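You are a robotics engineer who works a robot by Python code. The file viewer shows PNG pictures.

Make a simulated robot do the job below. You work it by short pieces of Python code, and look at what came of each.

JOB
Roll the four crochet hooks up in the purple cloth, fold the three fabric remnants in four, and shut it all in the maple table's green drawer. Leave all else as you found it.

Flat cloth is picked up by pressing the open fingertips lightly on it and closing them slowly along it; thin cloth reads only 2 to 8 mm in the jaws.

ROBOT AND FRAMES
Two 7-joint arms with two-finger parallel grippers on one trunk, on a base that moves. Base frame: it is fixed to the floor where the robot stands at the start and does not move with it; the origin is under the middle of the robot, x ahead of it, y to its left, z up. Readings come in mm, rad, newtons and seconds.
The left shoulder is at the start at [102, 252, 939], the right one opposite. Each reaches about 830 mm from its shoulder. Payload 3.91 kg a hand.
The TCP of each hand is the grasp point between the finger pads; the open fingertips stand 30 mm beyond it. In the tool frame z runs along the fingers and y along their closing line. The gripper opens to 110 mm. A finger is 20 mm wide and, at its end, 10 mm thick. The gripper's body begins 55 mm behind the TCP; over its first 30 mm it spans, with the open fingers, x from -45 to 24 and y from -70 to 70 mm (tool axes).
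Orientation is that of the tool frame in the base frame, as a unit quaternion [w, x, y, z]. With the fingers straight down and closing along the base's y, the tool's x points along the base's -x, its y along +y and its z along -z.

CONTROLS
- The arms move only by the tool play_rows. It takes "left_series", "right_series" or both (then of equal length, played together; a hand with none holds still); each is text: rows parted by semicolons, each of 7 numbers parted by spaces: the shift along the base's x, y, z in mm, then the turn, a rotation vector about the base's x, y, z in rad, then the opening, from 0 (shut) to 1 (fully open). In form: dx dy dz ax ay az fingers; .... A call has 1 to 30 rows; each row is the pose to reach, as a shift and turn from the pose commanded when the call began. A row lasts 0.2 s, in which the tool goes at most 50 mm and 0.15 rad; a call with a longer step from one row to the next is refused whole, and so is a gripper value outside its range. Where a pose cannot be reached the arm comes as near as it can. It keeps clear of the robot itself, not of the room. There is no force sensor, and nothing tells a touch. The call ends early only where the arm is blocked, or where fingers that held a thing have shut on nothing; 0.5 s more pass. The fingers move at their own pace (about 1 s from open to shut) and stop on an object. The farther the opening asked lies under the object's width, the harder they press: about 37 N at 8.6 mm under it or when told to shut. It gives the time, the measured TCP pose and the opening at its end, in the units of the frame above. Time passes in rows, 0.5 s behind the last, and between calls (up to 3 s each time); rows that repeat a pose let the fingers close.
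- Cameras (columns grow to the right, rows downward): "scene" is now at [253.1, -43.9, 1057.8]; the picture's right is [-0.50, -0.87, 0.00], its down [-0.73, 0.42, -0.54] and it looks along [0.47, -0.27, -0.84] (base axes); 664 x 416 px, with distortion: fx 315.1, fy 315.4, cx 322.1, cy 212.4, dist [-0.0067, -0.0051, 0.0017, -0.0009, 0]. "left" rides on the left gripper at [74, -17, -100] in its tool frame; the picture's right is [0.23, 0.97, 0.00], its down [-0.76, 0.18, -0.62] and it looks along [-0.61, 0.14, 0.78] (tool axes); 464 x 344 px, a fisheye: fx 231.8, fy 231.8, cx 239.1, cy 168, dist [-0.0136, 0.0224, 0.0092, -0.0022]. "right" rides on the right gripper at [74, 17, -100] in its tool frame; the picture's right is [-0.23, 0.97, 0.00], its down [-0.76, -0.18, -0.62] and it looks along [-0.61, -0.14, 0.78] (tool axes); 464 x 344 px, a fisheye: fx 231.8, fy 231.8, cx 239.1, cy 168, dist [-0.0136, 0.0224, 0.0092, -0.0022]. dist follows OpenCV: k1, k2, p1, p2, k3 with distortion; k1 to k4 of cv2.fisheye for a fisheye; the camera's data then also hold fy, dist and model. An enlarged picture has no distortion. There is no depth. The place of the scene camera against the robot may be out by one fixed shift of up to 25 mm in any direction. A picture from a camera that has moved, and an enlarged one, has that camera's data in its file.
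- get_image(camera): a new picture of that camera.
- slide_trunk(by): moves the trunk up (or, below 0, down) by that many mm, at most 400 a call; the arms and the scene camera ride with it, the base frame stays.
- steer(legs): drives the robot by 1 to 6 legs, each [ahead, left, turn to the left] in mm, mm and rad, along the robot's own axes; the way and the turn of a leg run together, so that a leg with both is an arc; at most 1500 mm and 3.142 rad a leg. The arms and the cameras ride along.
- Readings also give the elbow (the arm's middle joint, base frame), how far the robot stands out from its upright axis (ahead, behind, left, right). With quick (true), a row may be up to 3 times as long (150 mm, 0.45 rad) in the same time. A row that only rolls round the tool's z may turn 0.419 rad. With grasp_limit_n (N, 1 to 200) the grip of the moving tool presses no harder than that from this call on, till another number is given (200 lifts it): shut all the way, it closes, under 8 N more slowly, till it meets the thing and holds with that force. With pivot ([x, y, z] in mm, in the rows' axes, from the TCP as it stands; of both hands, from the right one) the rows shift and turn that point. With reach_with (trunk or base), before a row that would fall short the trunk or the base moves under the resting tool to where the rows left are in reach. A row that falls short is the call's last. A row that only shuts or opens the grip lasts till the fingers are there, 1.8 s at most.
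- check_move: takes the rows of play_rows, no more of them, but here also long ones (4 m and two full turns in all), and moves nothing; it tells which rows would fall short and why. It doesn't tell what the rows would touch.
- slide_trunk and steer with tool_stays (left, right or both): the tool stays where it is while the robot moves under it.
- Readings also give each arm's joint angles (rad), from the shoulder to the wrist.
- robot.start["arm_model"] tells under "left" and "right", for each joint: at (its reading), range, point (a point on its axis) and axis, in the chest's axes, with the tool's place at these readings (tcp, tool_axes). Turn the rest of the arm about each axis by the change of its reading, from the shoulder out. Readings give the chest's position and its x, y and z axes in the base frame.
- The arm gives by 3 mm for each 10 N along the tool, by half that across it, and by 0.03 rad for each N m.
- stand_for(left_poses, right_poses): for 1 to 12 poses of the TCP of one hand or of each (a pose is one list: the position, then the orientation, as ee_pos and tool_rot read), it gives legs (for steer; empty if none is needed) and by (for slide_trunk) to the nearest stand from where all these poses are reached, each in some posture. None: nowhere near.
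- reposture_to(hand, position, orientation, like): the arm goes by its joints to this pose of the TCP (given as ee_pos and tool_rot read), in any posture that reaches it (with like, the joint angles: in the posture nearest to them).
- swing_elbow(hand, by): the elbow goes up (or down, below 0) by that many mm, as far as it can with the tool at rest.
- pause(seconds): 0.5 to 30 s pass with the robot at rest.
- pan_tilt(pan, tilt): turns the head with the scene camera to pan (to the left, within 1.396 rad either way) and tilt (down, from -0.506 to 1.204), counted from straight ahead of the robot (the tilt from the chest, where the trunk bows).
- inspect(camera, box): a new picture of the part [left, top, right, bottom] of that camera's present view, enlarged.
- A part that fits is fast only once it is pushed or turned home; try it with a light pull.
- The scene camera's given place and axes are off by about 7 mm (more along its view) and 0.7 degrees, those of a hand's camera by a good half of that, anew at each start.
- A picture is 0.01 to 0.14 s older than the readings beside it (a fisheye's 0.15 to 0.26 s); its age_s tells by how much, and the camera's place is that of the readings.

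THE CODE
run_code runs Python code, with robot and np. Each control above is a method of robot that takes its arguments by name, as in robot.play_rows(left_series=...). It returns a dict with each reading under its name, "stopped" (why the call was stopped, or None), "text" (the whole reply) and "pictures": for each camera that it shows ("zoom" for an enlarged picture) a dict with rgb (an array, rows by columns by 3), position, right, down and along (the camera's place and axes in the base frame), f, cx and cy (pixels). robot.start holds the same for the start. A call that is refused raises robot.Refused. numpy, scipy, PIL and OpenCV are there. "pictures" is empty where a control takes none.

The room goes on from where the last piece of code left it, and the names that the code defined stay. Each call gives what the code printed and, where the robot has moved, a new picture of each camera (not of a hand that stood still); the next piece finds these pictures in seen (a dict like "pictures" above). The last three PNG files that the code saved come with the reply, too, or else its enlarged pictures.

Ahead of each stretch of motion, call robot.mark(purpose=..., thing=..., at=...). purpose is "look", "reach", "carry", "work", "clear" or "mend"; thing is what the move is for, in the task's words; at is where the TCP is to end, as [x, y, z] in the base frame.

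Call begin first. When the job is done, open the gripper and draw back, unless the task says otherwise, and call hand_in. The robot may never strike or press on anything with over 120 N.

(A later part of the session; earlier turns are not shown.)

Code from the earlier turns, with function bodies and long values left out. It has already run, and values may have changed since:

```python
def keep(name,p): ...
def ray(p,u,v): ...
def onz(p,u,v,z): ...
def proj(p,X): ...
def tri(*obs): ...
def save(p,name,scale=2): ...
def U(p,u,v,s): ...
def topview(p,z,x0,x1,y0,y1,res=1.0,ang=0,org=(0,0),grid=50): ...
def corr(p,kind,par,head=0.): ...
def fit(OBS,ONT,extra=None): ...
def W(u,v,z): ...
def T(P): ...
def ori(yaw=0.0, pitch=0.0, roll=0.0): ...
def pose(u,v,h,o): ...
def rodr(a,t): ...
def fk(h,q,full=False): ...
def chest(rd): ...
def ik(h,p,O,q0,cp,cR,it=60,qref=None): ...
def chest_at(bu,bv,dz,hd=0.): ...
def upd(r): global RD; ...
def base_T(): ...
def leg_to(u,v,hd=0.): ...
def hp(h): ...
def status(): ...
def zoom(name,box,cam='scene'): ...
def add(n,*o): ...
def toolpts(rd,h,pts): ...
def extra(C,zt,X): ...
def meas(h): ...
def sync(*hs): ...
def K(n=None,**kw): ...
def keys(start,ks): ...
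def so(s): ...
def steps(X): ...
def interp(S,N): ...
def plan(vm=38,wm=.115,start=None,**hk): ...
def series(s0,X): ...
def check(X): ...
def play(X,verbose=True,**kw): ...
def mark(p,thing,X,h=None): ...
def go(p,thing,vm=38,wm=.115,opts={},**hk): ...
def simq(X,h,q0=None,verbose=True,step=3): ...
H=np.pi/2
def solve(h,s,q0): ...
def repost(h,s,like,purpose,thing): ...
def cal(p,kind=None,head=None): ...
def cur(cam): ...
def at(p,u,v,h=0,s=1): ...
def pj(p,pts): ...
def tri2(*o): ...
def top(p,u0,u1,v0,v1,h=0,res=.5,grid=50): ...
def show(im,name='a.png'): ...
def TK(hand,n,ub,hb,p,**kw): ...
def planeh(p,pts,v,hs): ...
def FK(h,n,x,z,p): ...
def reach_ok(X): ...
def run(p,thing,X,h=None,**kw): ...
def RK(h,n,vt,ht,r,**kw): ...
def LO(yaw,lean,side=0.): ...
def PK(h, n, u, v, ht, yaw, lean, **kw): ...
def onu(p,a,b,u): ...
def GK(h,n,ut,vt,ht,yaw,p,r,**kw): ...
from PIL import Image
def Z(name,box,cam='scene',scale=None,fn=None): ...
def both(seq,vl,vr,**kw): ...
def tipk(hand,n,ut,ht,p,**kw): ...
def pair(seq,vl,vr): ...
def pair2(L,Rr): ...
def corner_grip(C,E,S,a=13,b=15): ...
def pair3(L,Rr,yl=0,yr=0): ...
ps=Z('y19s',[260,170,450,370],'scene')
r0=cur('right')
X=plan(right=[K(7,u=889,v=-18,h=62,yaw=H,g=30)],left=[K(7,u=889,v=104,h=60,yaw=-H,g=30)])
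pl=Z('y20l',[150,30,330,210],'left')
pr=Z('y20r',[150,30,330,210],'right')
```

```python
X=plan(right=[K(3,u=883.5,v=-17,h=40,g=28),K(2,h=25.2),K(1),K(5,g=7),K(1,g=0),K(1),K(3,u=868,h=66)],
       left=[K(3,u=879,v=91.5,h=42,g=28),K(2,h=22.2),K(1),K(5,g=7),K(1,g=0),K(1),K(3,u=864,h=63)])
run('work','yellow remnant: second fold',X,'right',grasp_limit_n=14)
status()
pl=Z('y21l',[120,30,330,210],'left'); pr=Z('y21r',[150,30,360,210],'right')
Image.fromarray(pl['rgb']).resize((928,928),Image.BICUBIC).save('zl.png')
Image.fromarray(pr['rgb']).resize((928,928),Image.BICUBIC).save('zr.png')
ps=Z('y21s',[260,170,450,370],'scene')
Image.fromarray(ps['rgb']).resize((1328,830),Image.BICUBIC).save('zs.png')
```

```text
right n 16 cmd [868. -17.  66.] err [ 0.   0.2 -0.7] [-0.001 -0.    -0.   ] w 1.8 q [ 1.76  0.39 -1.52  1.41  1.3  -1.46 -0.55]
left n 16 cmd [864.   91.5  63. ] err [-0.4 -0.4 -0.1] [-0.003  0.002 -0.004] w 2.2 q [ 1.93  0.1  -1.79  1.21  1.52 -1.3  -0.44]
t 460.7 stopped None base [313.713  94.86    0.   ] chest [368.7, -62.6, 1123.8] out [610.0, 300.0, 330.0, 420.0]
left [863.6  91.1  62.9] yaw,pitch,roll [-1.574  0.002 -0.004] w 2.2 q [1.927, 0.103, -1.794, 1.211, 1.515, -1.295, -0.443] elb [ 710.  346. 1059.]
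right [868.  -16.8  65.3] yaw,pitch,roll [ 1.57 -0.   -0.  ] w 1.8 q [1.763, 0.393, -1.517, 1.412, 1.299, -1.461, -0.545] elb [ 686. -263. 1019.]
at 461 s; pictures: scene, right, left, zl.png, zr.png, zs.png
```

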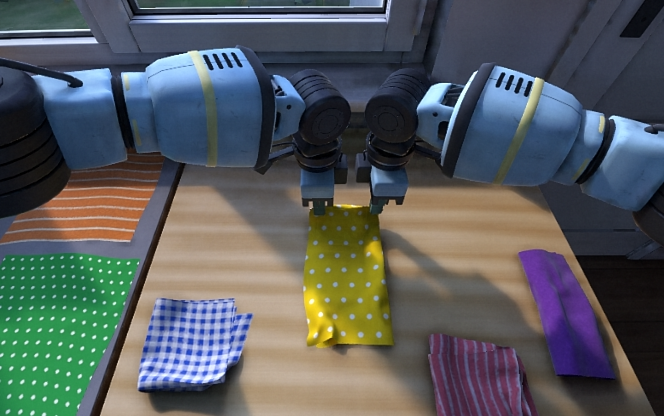

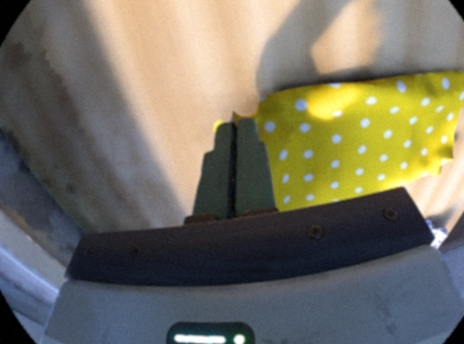

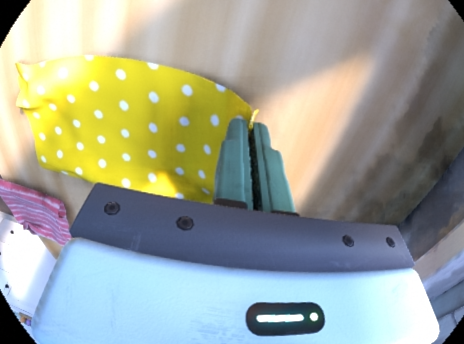

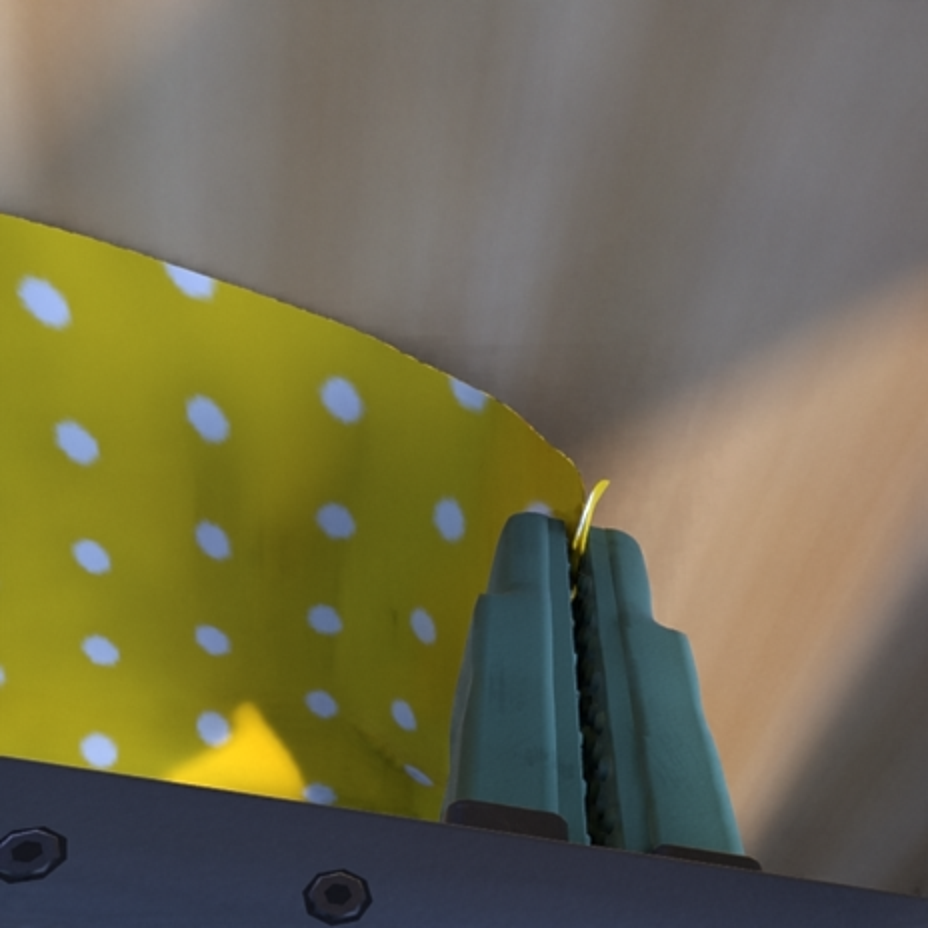

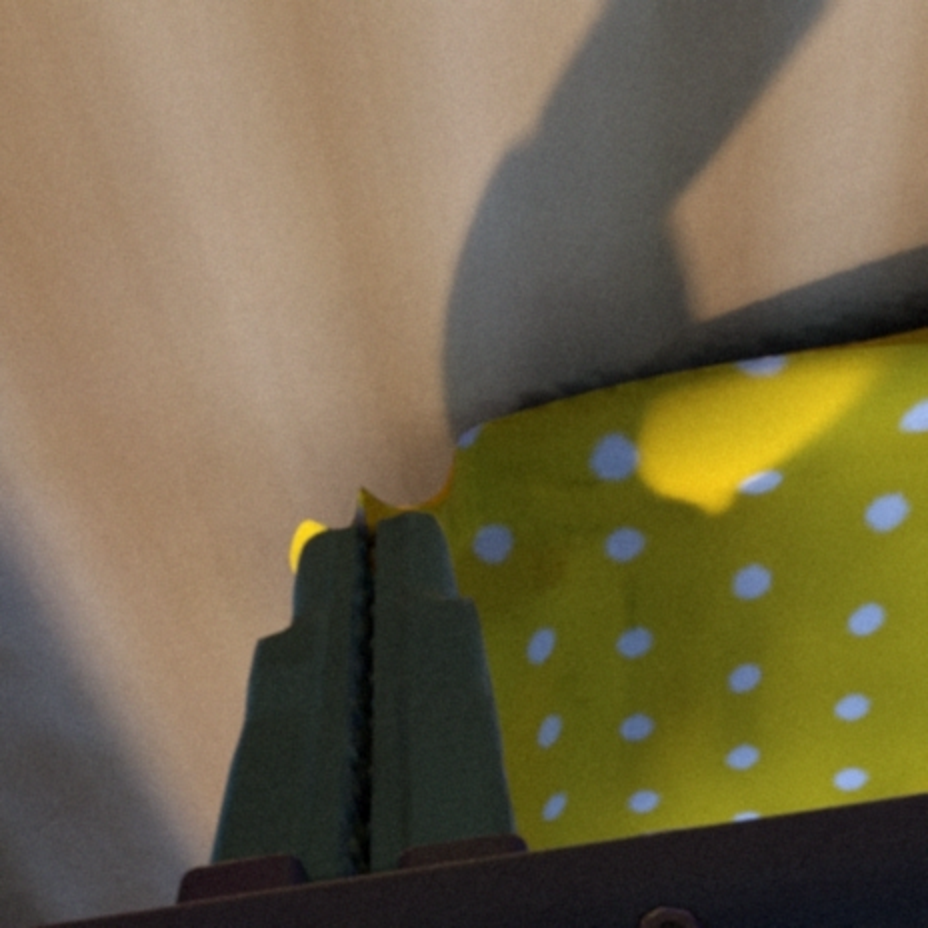

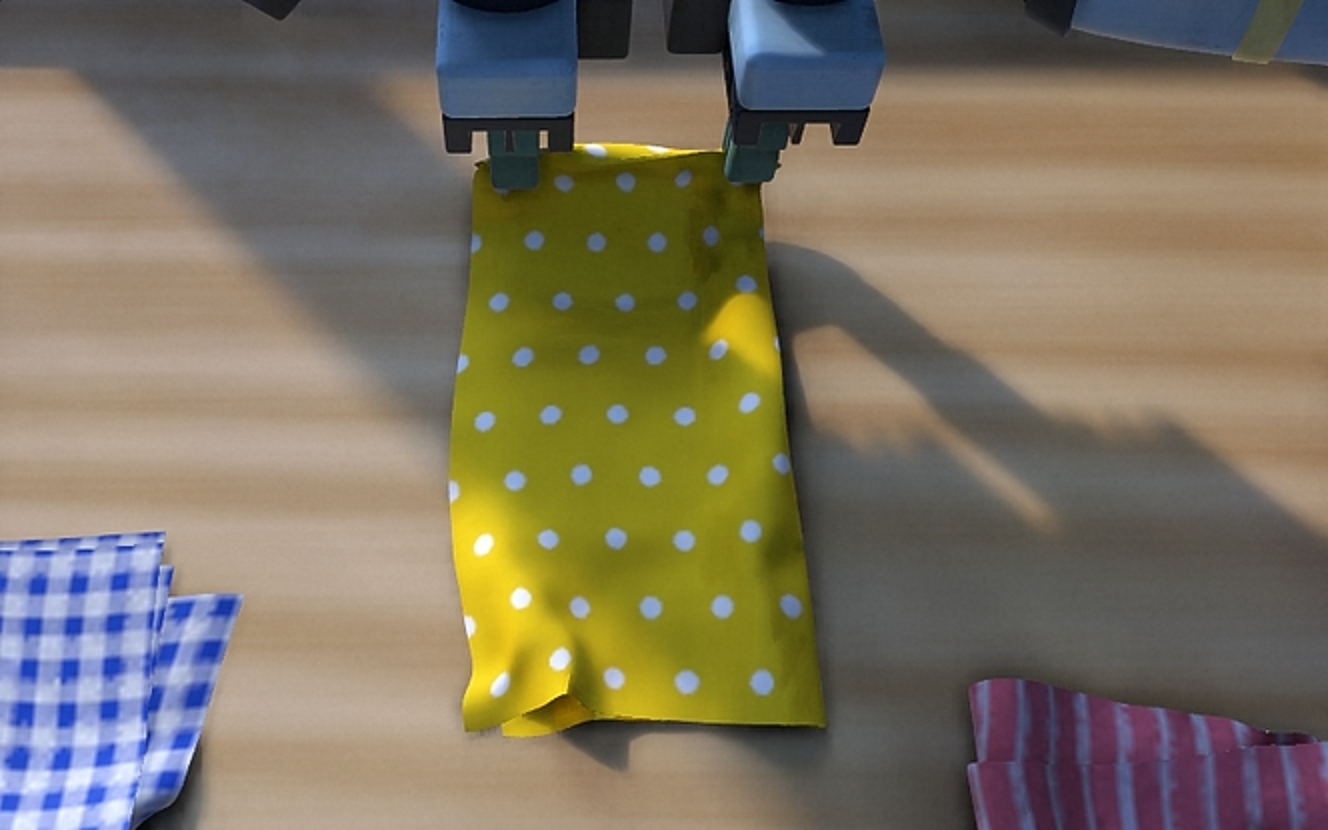

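```python
seq=[(3,830,78,0.15),(3,778,96,0.4),(3,725,76,0.65),(3,684,34,0.85)]
X=plan(**pair2([(n,u,95,h,p) for n,u,h,p in seq],[(n,u,-14,h,p) for n,u,h,p in seq]))
X2=plan(**pair2([(n,u,95,h,p) for n,u,h,p in seq+[(2,672,14,0.85),(3,640,16,0.75)]],[(n,u,-14,h,p) for n,u,h,p in seq+[(2,672,14,0.85),(3,640,16,0.75)]]))
ok=reach_ok(X2); print(ok)
if ok:
    run('work','yellow remnant: second fold',X,'right')
    status()
    pl=Z('y22l',[150,30,400,210],'left'); pr=Z('y22r',[80,30,330,210],'right')
    Image.fromarray(pl['rgb']).resize((928,928),Image.BICUBIC).save('zl.png')
    Image.fromarray(pr['rgb']).resize((928,928),Image.BICUBIC).save('zr.png')
```

```text
True
left n 12 cmd [661.5  95.   49.5] err [ 0.5 -1.7  0.7] [ 0.001  0.    -0.009] w 2.2 q [ 1.91 -0.07 -2.25  2.16  0.47 -1.8   0.9 ]
right n 12 cmd [661.5 -14.   52.2] err [0.4 1.3 1.2] [0.005 0.002 0.01 ] w 1.8 q [ 1.57  0.48 -2.04  2.38 -0.02 -1.86  0.41]
t 463.8 stopped None base [313.753  94.768   0.   ] chest [368.8, -62.9, 1122.8] out [460.0, 300.0, 320.0, 450.0]
left [661.9  93.3  50.2] yaw,pitch,roll [-1.57   0.85  -0.009] w 2.2 q [1.911, -0.066, -2.253, 2.161, 0.469, -1.798, 0.901] elb [ 704.  297. 1041.]
right [661.9 -12.7  53.4] yaw,pitch,roll [1.575 0.852 0.01 ] w 1.8 q [1.567, 0.475, -2.04, 2.382, -0.016, -1.861, 0.414] elb [ 644. -291.  952.]
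at 464 s; pictures: scene, right, left, zl.png, zr.png
```

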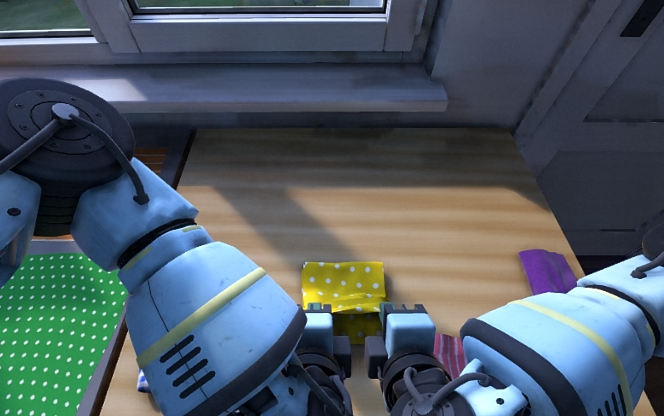

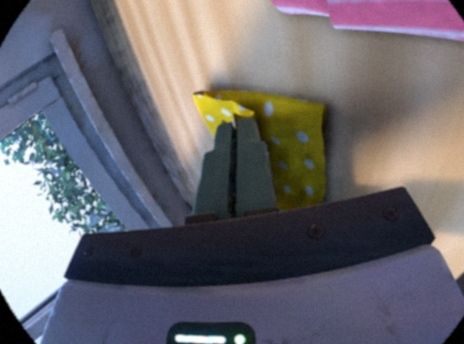

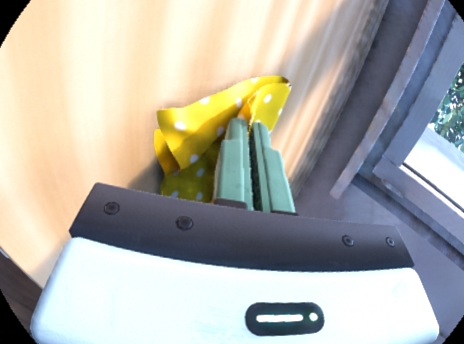

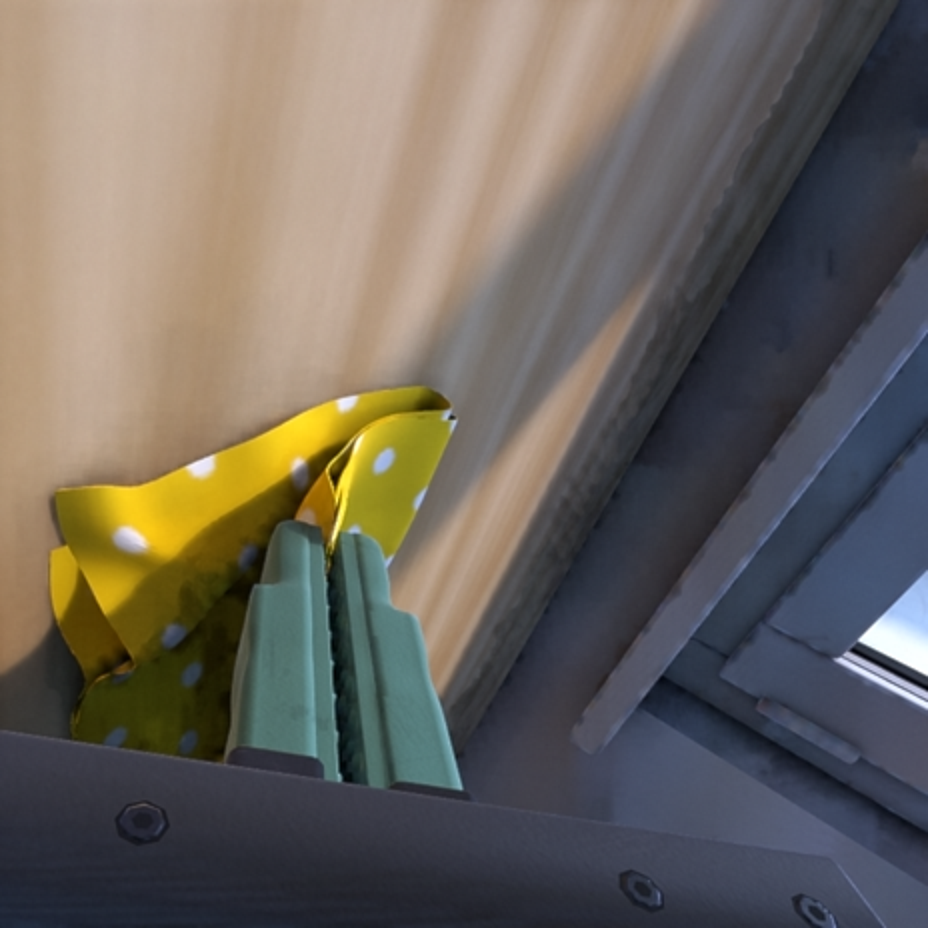

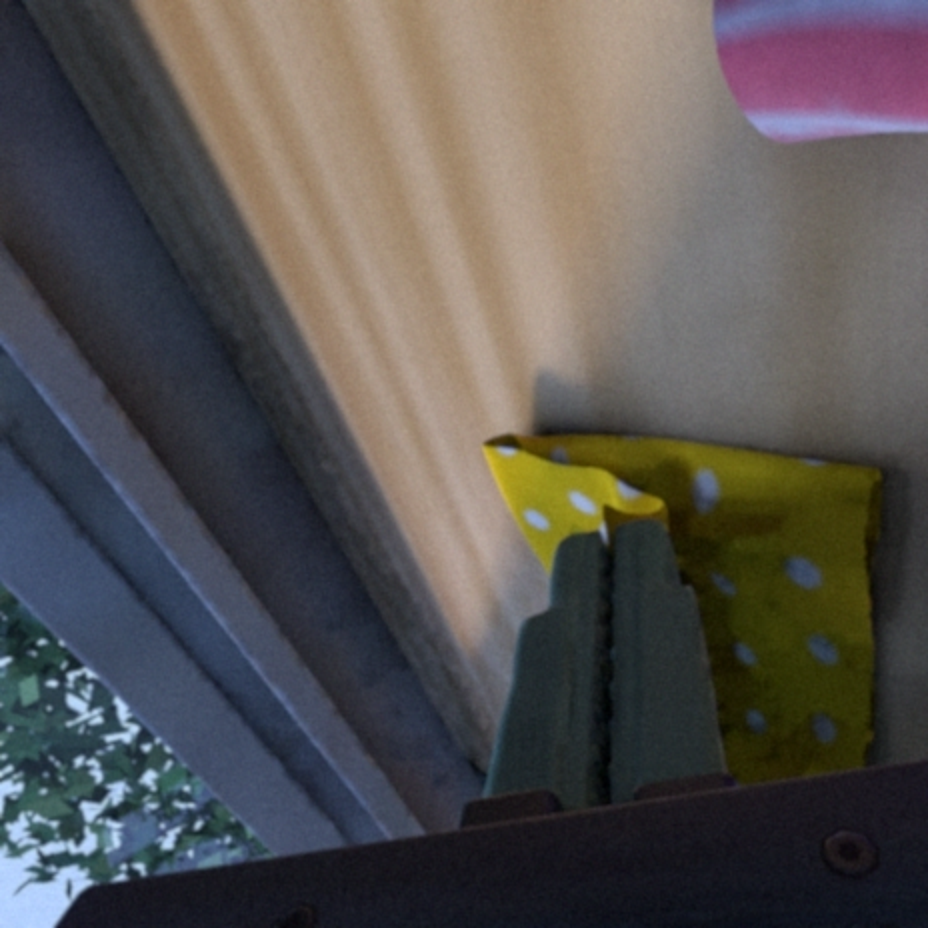

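```python
ps=Z('y22s',[285,245,405,355],'scene')
Image.fromarray(ps['rgb']).resize((1328,830),Image.BICUBIC).save('zs.png')
print('NL',at(pl,55/2,491/2,0),at(pl,50/2,551/2,-2),'F2L',at(pl,452/2,412/2,5),'NR',at(pr,880/2,470/2,3),'F2R',at(pr,484/2,445/2,6))
```

```text
NL [639.  106.4  -0. ] [639.1  92.1  -2. ] F2L [780.9 110.3   5. ] NR [641.7 -27.2   3. ] F2R [786.3 -15.3   6. ]
at 464 s; pictures: zs.png
```

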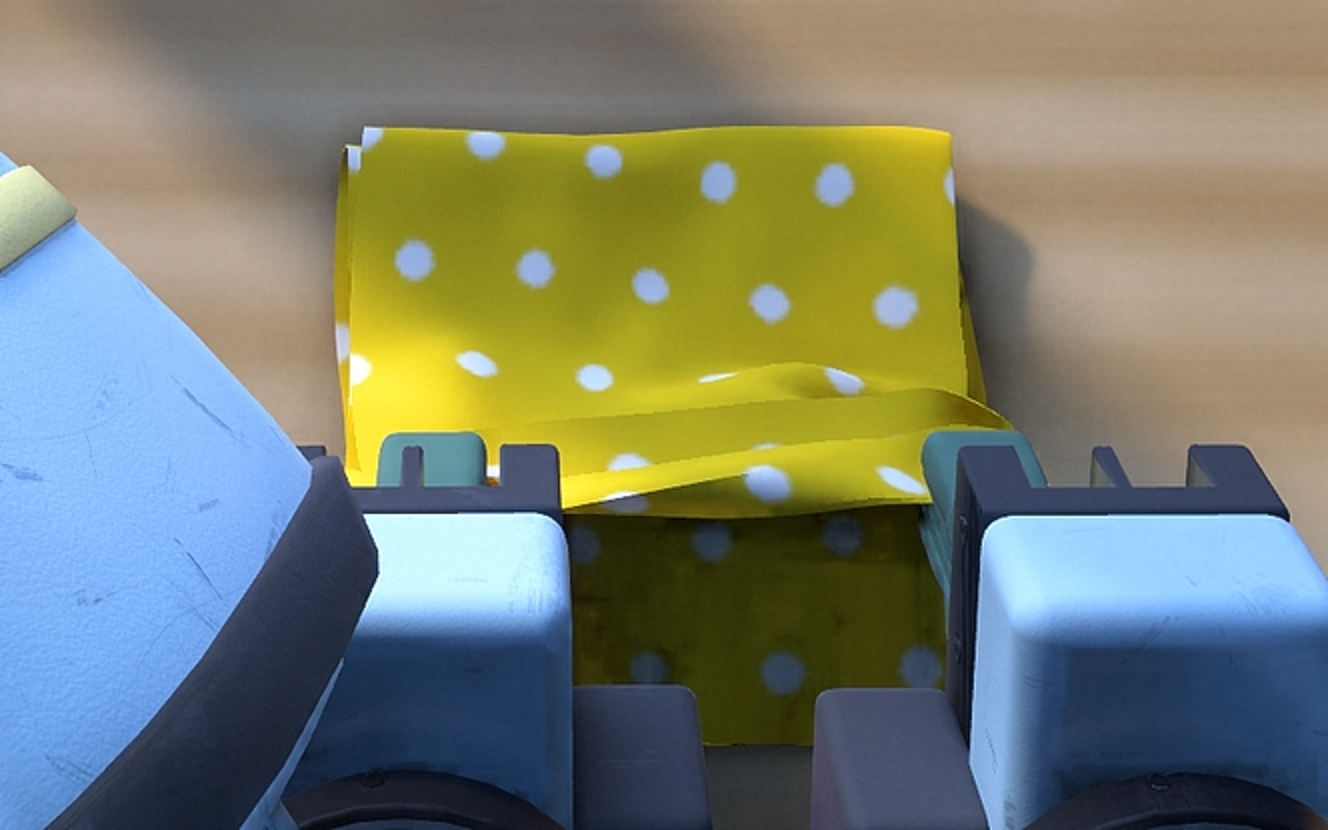

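```python
seq=[(3,662,16,0.85,{}),(2,660,21,0.8,dict(g=16)),(3,632,26,0.72,{}),(4,660,85,0.35,dict(g=24))]
L=[(n,u,97+(40 if i==3 else 0),h,p,k) for i,(n,u,h,p,k) in enumerate(seq)]
Rr=[(n,u,-16-(25 if i==3 else 0),h,p,k) for i,(n,u,h,p,k) in enumerate(seq)]
X=plan(**pair2(L,Rr))
run('work','yellow remnant: second fold',X,'right')
status()
ps=Z('y23s',[285,245,405,365],'scene')
Image.fromarray(ps['rgb']).resize((1328,830),Image.BICUBIC).save('zs.png')
pl=Z('y23l',[180,70,400,230],'left'); pr=Z('y23r',[80,70,300,230],'right')
Image.fromarray(pl['rgb']).resize((928,928),Image.BICUBIC).save('zl.png')
Image.fromarray(pr['rgb']).resize((928,928),Image.BICUBIC).save('zr.png')
```

```text
CHECK: right hand would fall short: row 11, 12 (row 11: joint 4 at its end (1 is at the shoulder); short by 25.0 mm and 0.105 rad; another posture of the arm reaches the last pose; with reach_with the robot looks for a place from which the rows are in reach)
Traceback (most recent call last):
  File "code187", line 5, in <module>
    run('work','yellow remnant: second fold',X,'right')
    ~~~^^^^^^^^^^^^^^^^^^^^^^^^^^^^^^^^^^^^^^^^^^^^^^^^
  File "code64", line 11, in run
    if not reach_ok(X): raise SystemExit('not played')
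                        ^^^^^^^^^^^^^^^^^^^^^^^^^^^^^^
SystemExit: not played
at 464 s; pictures: scene
```

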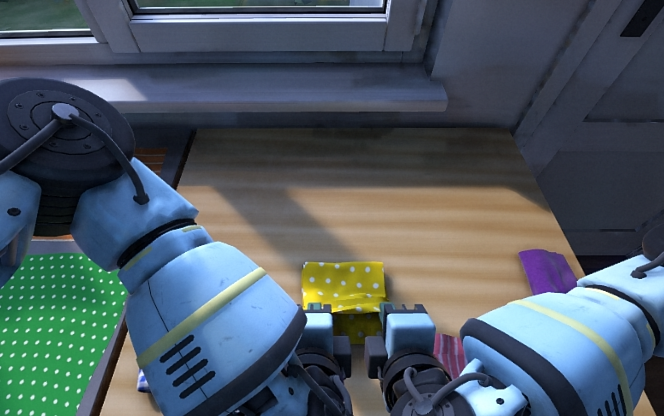

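```python
seq=[(3,662,16,0.85,{}),(2,660,21,0.8,dict(g=16)),(3,632,26,0.7,{}),(5,660,72,0.05,dict(g=24))]
L=[(n,u,97+(45 if i==3 else 0),h,p,k) for i,(n,u,h,p,k) in enumerate(seq)]
Rr=[(n,u,-16-(20 if i==3 else 0),h,p,k) for i,(n,u,h,p,k) in enumerate(seq)]
X=plan(**pair2(L,Rr))
run('work','yellow remnant: second fold',X,'right')
status()
ps=Z('y23s',[285,245,405,365],'scene')
Image.fromarray(ps['rgb']).resize((1328,830),Image.BICUBIC).save('zs.png')
pl=Z('y23l',[180,70,400,230],'left'); pr=Z('y23r',[80,70,300,230],'right')
Image.fromarray(pl['rgb']).resize((928,928),Image.BICUBIC).save('zl.png')
Image.fromarray(pr['rgb']).resize((928,928),Image.BICUBIC).save('zr.png')
```

```text
left n 15 cmd [658.5 142.   97.7] err [ 0.7 -0.   0.1] [-0.001 -0.006 -0.002] w 24.0 q [ 2.02  0.38 -1.88  2.17  1.3  -1.34  0.27]
right n 15 cmd [658.5 -36.  100.4] err [ 0.5  0.1 -0.5] [ 0.002 -0.003 -0.002] w 22.4 q [ 1.68  0.66 -1.54  2.31  1.15 -1.62  0.06]
t 467.4 stopped None base [313.844  94.808   0.   ] chest [368.6, -62.6, 1123.6] out [450.0, 300.0, 420.0, 500.0]
left [659.2 142.   97.8] yaw,pitch,roll [-1.572  0.044 -0.002] w 24.0 q [2.019, 0.375, -1.876, 2.175, 1.299, -1.344, 0.272] elb [ 699.  436. 1088.]
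right [659.  -35.9  99.9] yaw,pitch,roll [ 1.573  0.047 -0.002] w 22.4 q [1.679, 0.663, -1.541, 2.309, 1.152, -1.625, 0.058] elb [ 641. -344. 1008.]
at 467 s; pictures: scene, right, left, zs.png, zl.png, zr.png
```

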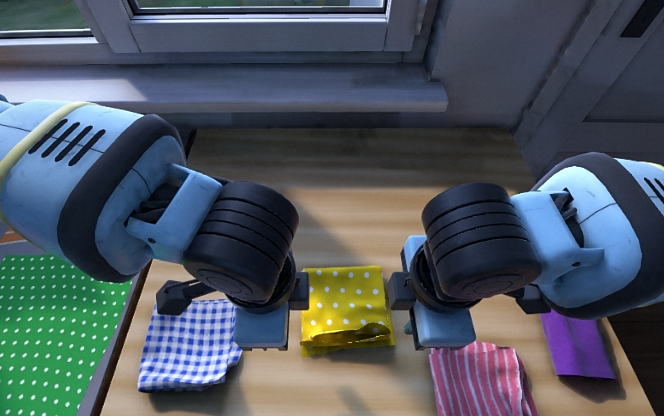

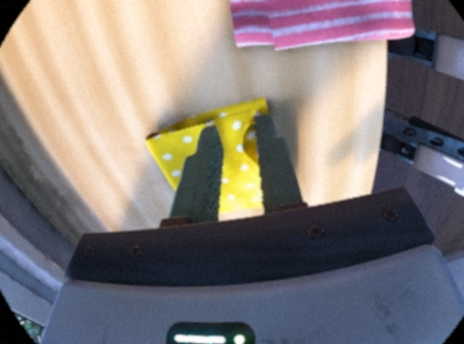

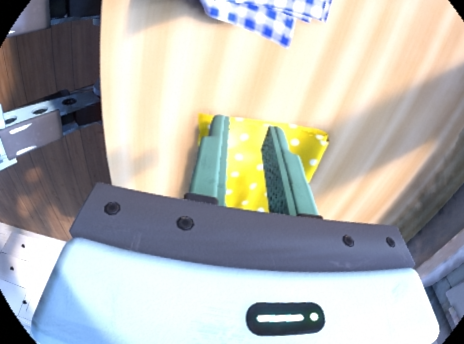

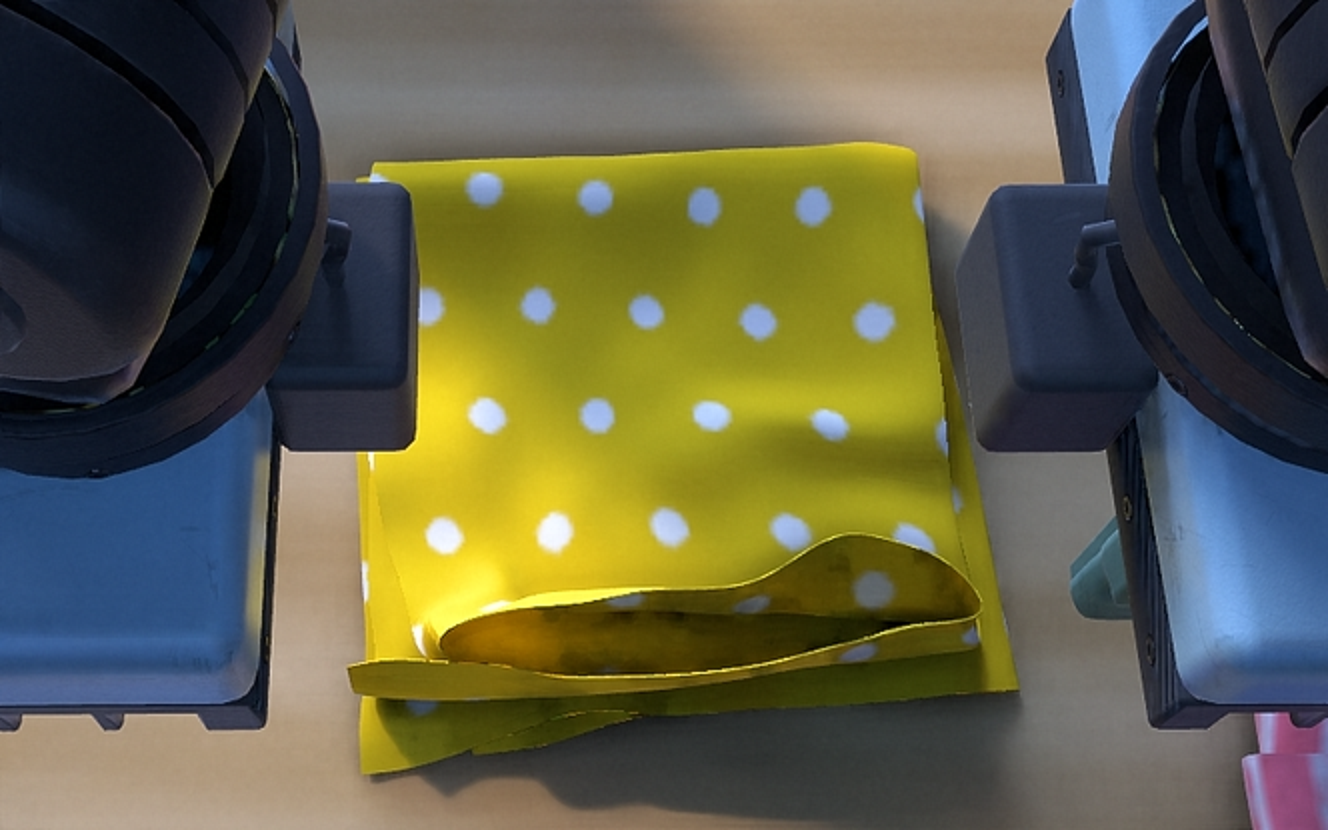

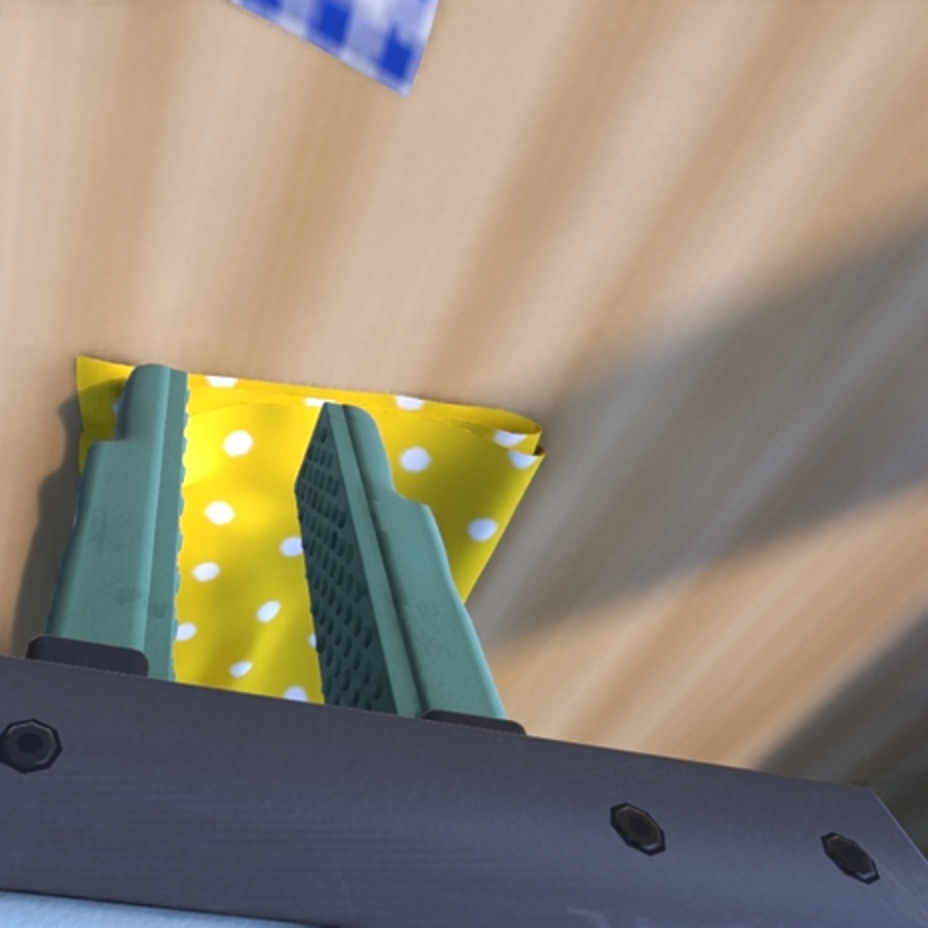

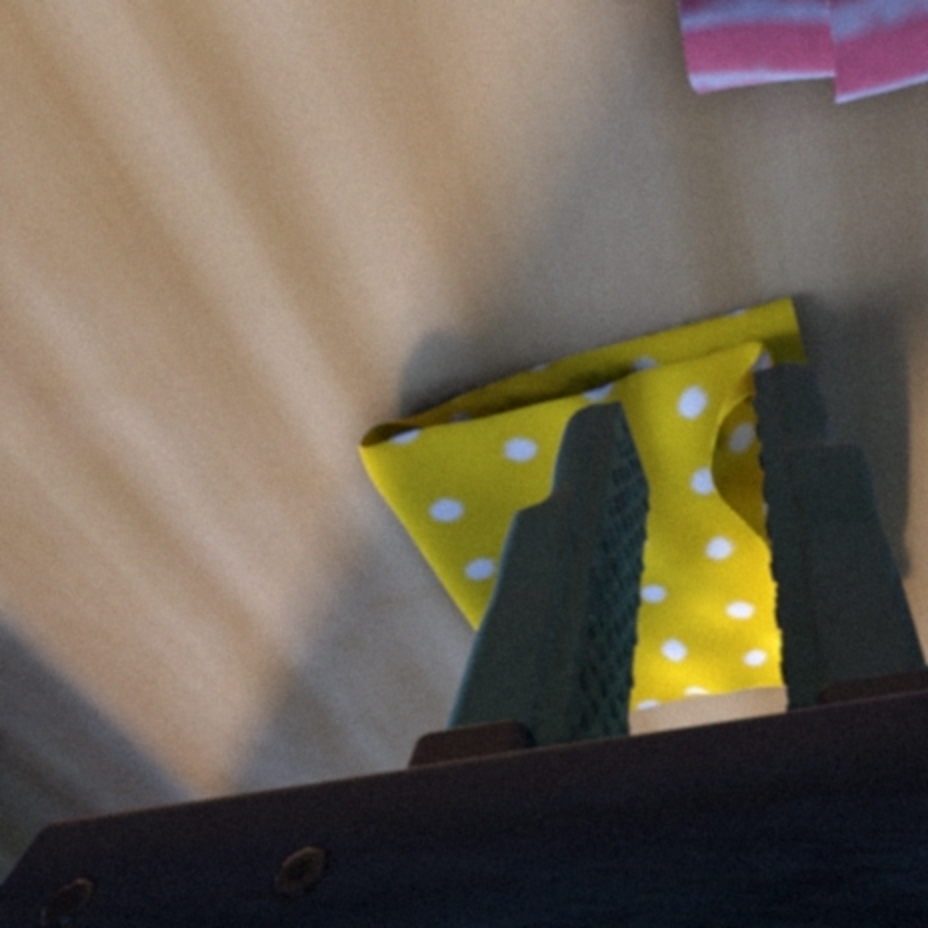

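```python
for n,xy in dict(lipL=(348,664),lipLb=(355,694),lipM=(650,676),lipMb=(650,694),lipR=(982,605),lipRb=(976,648),inner=(650,590),bulge=(848,535),NL=(362,775),NR=(1018,690),F2L=(373,163),F2R=(915,150)).items():
    print(n,[at(ps,xy[0]/2,xy[1]/2,h) for h in (0,10,25)])
print(tri2((pr,713/2,455/2),(ps,848/2,535/2)))
```

```text
lipL [array([647.1, 116.3,  -0. ]), array([644.7, 115.6,  10. ]), array([641.2, 114.6,  25. ])]
lipLb [array([640.9, 114.5,  -0. ]), array([638.7, 113.9,  10. ]), array([635.3, 112.9,  25. ])]
lipM [array([644.5,  50.7,  -0. ]), array([642.1,  51.4,  10. ]), array([638.6,  52.3,  25. ])]
lipMb [array([640.8,  50.9,  -0. ]), array([638.5,  51.5,  10. ]), array([635.1,  52.4,  25. ])]
lipR [array([659.1, -23.1,  -0. ]), array([656.5, -21. ,  10. ]), array([652.6, -17.9,  25. ])]
lipRb [array([650.1, -20.7,  -0. ]), array([647.6, -18.6,  10. ]), array([644. , -15.5,  25. ])]
inner [array([662.5,  50. ,  -0. ]), array([659.8,  50.6,  10. ]), array([655.8,  51.6,  25. ])]
bulge [array([674.4,   5. ,  -0. ]), array([671.5,   6.5,  10. ]), array([667.1,   8.8,  25. ])]
NL [array([624.8, 112.5,  -0. ]), array([622.8, 111.8,  10. ]), array([619.9, 110.9,  25. ])]
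NR [array([641.4, -28.6,  -0. ]), array([639.1, -26.4,  10. ]), array([635.7, -23.1,  25. ])]
F2L [array([765.9, 114.8,  -0. ]), array([761.2, 114.1,  10. ]), array([754. , 113.1,  25. ])]
F2R [array([769.1, -20.7,  -0. ]), array([764.2, -18.6,  10. ]), array([757. , -15.5,  25. ])]
(array([670.2,   6.3,   9.6]), array([1.3, 1.3]))
at 467 s; pictures: none, as the robot has not moved
```

```python
X=plan(left=[K(8,u=650,v=265,h=125,pitch=0,g=40),K(16)],
       right=[K(3),K(10,u=696,v=40,h=62,yaw=0.06,pitch=0,g=58),K(2,u=692,h=35),K(4,u=645,h=35),K(2,u=638,h=28.5),K(1),K(2,u=645,h=66)])
run('work','yellow remnant: press its edge flat',X,'right',grasp_limit_n=30)
status()
pr=Z('y24r',[120,20,360,220],'right')
Image.fromarray(pr['rgb']).resize((928,928),Image.BICUBIC).save('zr.png')
pl=Z('y24l',[140,40,360,230],'left')
Image.fromarray(pl['rgb']).resize((928,928),Image.BICUBIC).save('zl.png')
```

```text
left n 35 cmd [650. 265. 125.] err [-0.1  0.3 -0.2] [-0.001 -0.001 -0.002] w 40.0 q [ 2.13  0.81 -1.94  2.39  1.36 -1.32  0.03]
right n 35 cmd [645.  40.  66.] err [-0.   0.2 -0.6] [-0.002  0.    -0.002] w 56.4 q [ 1.46  0.4  -1.44  2.14  1.03 -1.76  1.59]
t 475.1 stopped None base [313.844  94.808   0.   ] chest [368.5, -62.6, 1123.9] out [410.0, 300.0, 550.0, 410.0]
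left [649.9 265.3 124.8] yaw,pitch,roll [-1.571 -0.001 -0.002] w 40.0 q [2.133, 0.808, -1.937, 2.393, 1.361, -1.319, 0.031] elb [ 631.  562. 1119.]
right [645.   40.2  65.4] yaw,pitch,roll [ 0.058  0.    -0.002] w 56.4 q [1.457, 0.4, -1.438, 2.142, 1.026, -1.765, 1.592] elb [ 644. -265.  934.]
at 475 s; pictures: scene, right, left, zr.png, zl.png
```

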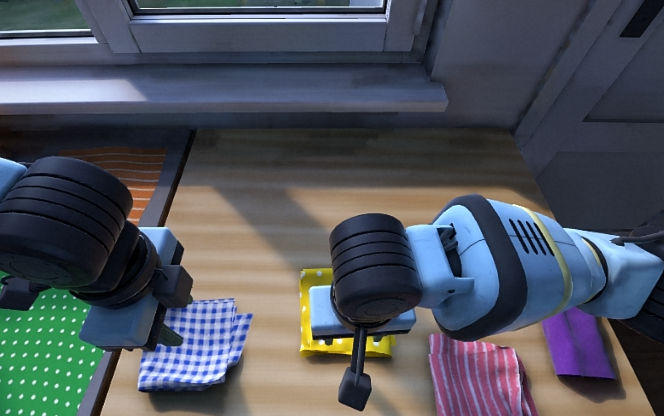

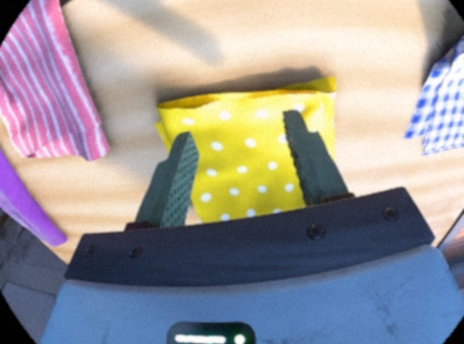

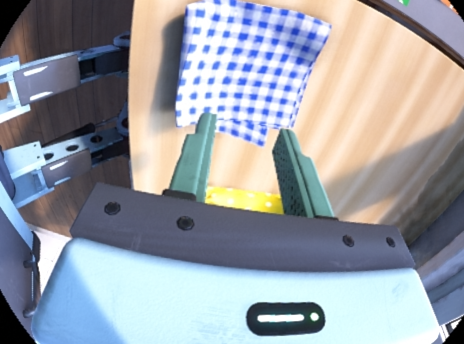

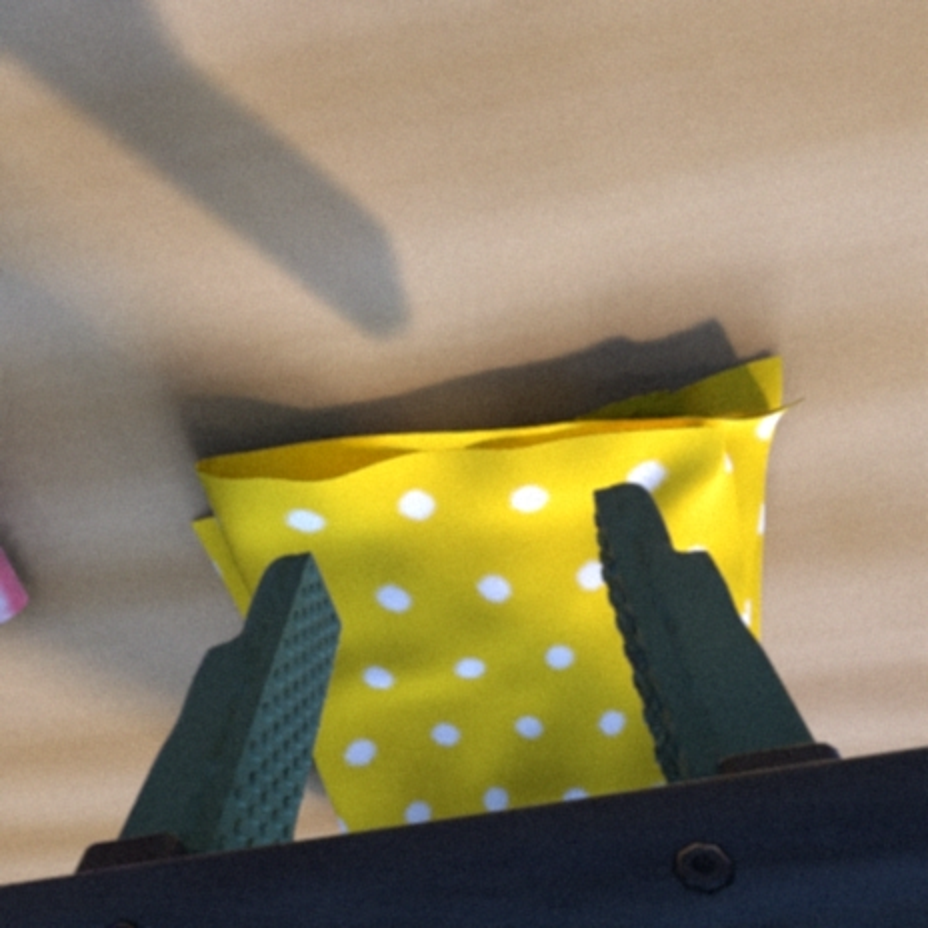

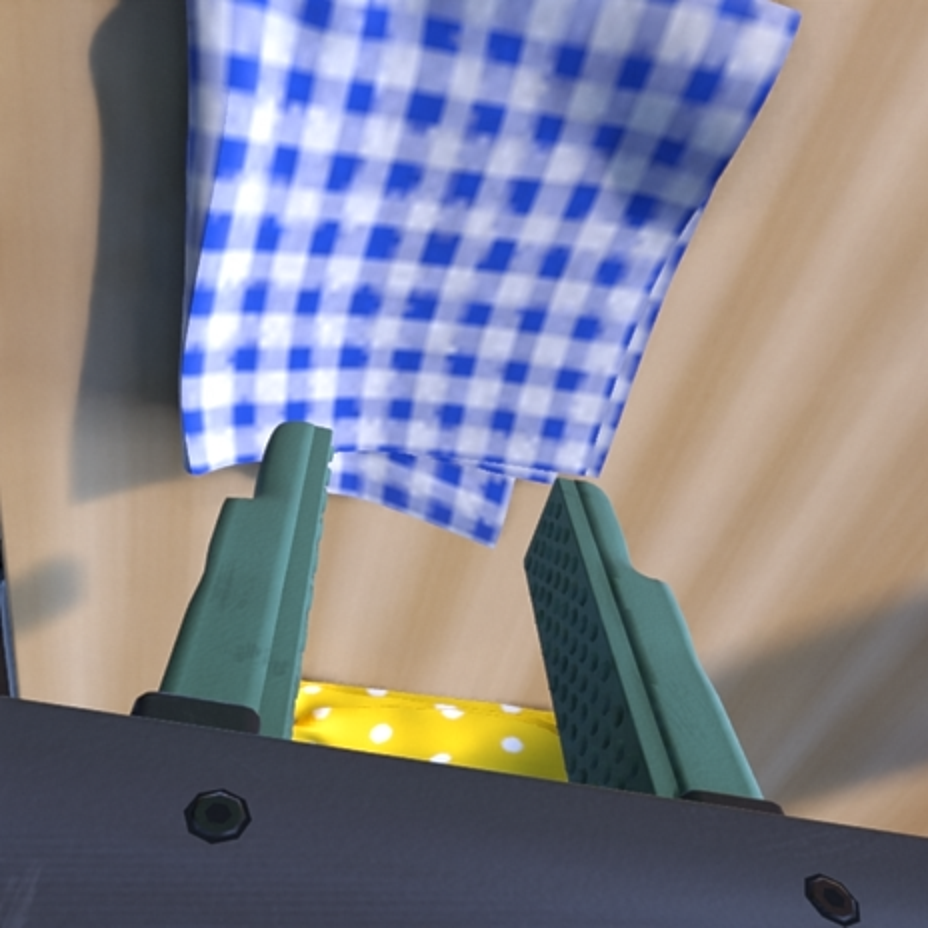

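```python
ps=Z('g1s',[125,290,275,400],'scene')
Image.fromarray(ps['rgb']).resize((1328,830),Image.BICUBIC).save('zs.png')
pr2=Z('g1r',[385,20,464,170],'right')
Image.fromarray(pr2['rgb']).resize((928,928),Image.BICUBIC).save('zr.png')
pl2=Z('g1l',[160,0,345,155],'left')
Image.fromarray(pl2['rgb']).resize((928,928),Image.BICUBIC).save('zl.png')
```

```text
at 475 s; pictures: zs.png, zr.png, zl.png
```

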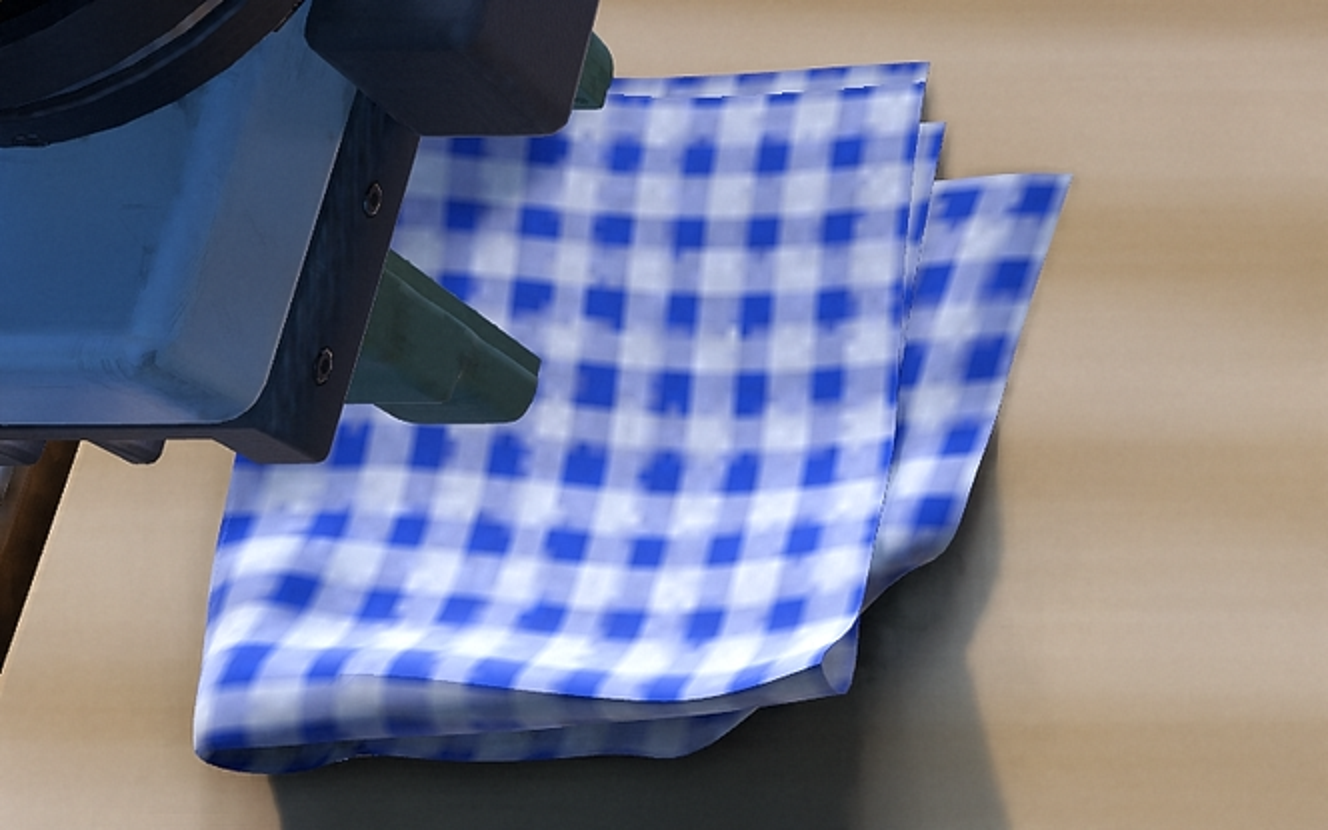

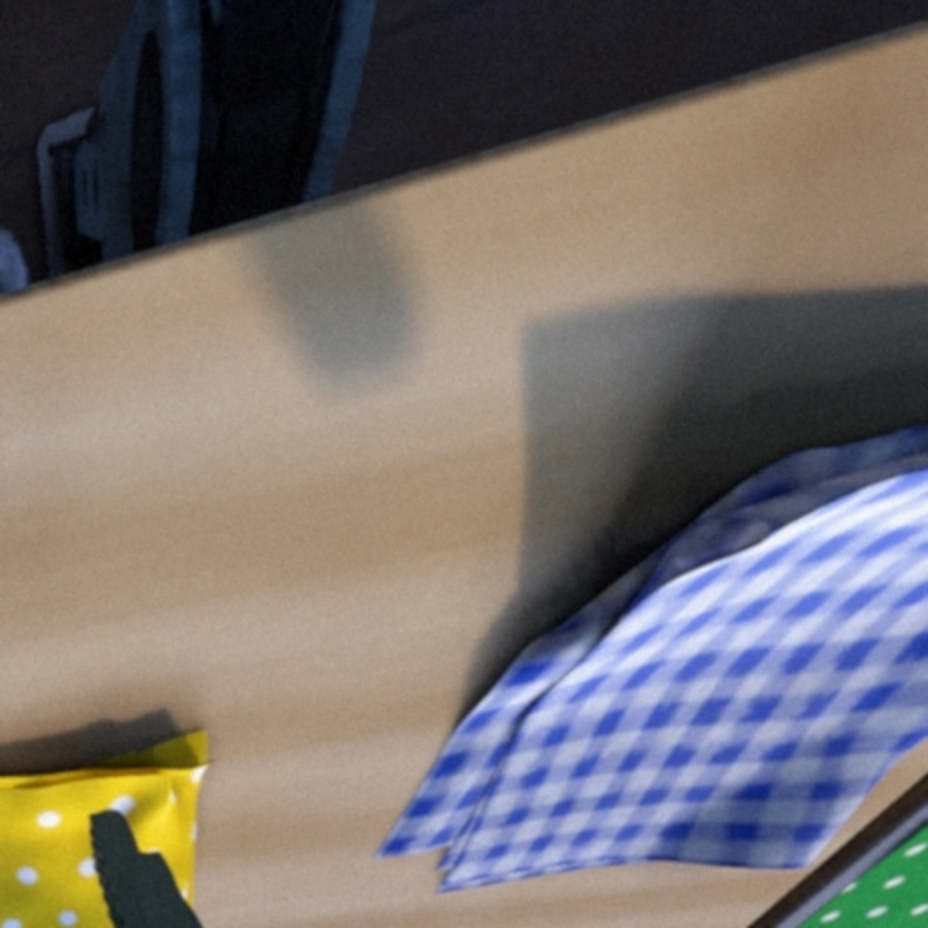

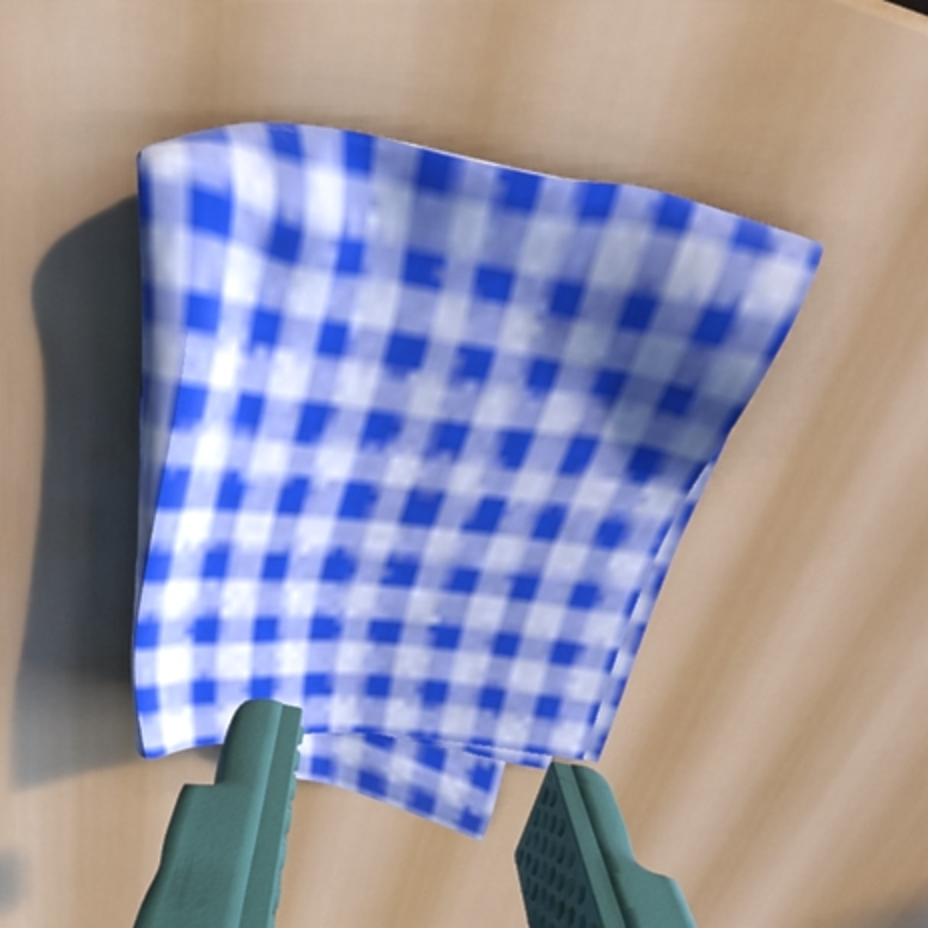

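```python
X=plan(right=[K(3,u=672,v=42,h=42,pitch=-0.1),K(2,h=29.5),K(1),K(7,u=548,v=64,h=30.5,yaw=0.0,pitch=-0.22),K(1),K(4,u=590,v=55,h=90,pitch=-0.15,yaw=0.3,g=34)])
run('carry','yellow remnant, folded: to the table edge',X,'right')
X=plan(left=[K(4,u=655,v=287,h=62,g=56),K(3,h=27.5),K(1),K(15,u=745,v=225,yaw=0.0),K(1),K(3,u=760,v=240,h=90,g=34)],
       right=[K(27,u=700,v=40,h=110,pitch=0,yaw=H,g=34)])
run('work','gingham remnant: turn it to redo the second fold',X,'left')
status()
```

```text
right n 18 cmd [590.  55.  90.] err [ 0.6 -0.5 -0.1] [ 0.002 -0.     0.002] w 35.2 q [ 1.54  0.35 -1.5   2.21  1.25 -1.73  1.52]
left n 51 cmd [760. 240.  90.] err [0.8 0.2 0.6] [-0.005 -0.001 -0.004] w 34.2 q [ 1.9   0.67 -1.71  1.95  1.35 -1.39  1.3 ]
right n 51 cmd [700.  40. 110.] err [ 0.3  0.3 -0.6] [-0.002  0.003 -0.002] w 35.2 q [ 1.77  0.41 -1.55  2.03  1.28 -1.6   0.04]
t 490.3 stopped None base [313.753  94.768   0.   ] chest [368.5, -62.6, 1123.5] out [490.0, 300.0, 500.0, 410.0]
left [760.8 240.2  90.6] yaw,pitch,roll [-0.005 -0.001 -0.004] w 34.2 q [1.901, 0.67, -1.709, 1.953, 1.354, -1.393, 1.304] elb [ 654.  525. 1062.]
right [700.3  40.3 109.4] yaw,pitch,roll [ 1.568  0.003 -0.002] w 35.2 q [1.772, 0.41, -1.552, 2.032, 1.276, -1.604, 0.045] elb [ 684. -268. 1020.]
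at 490 s; pictures: scene, right, left
```

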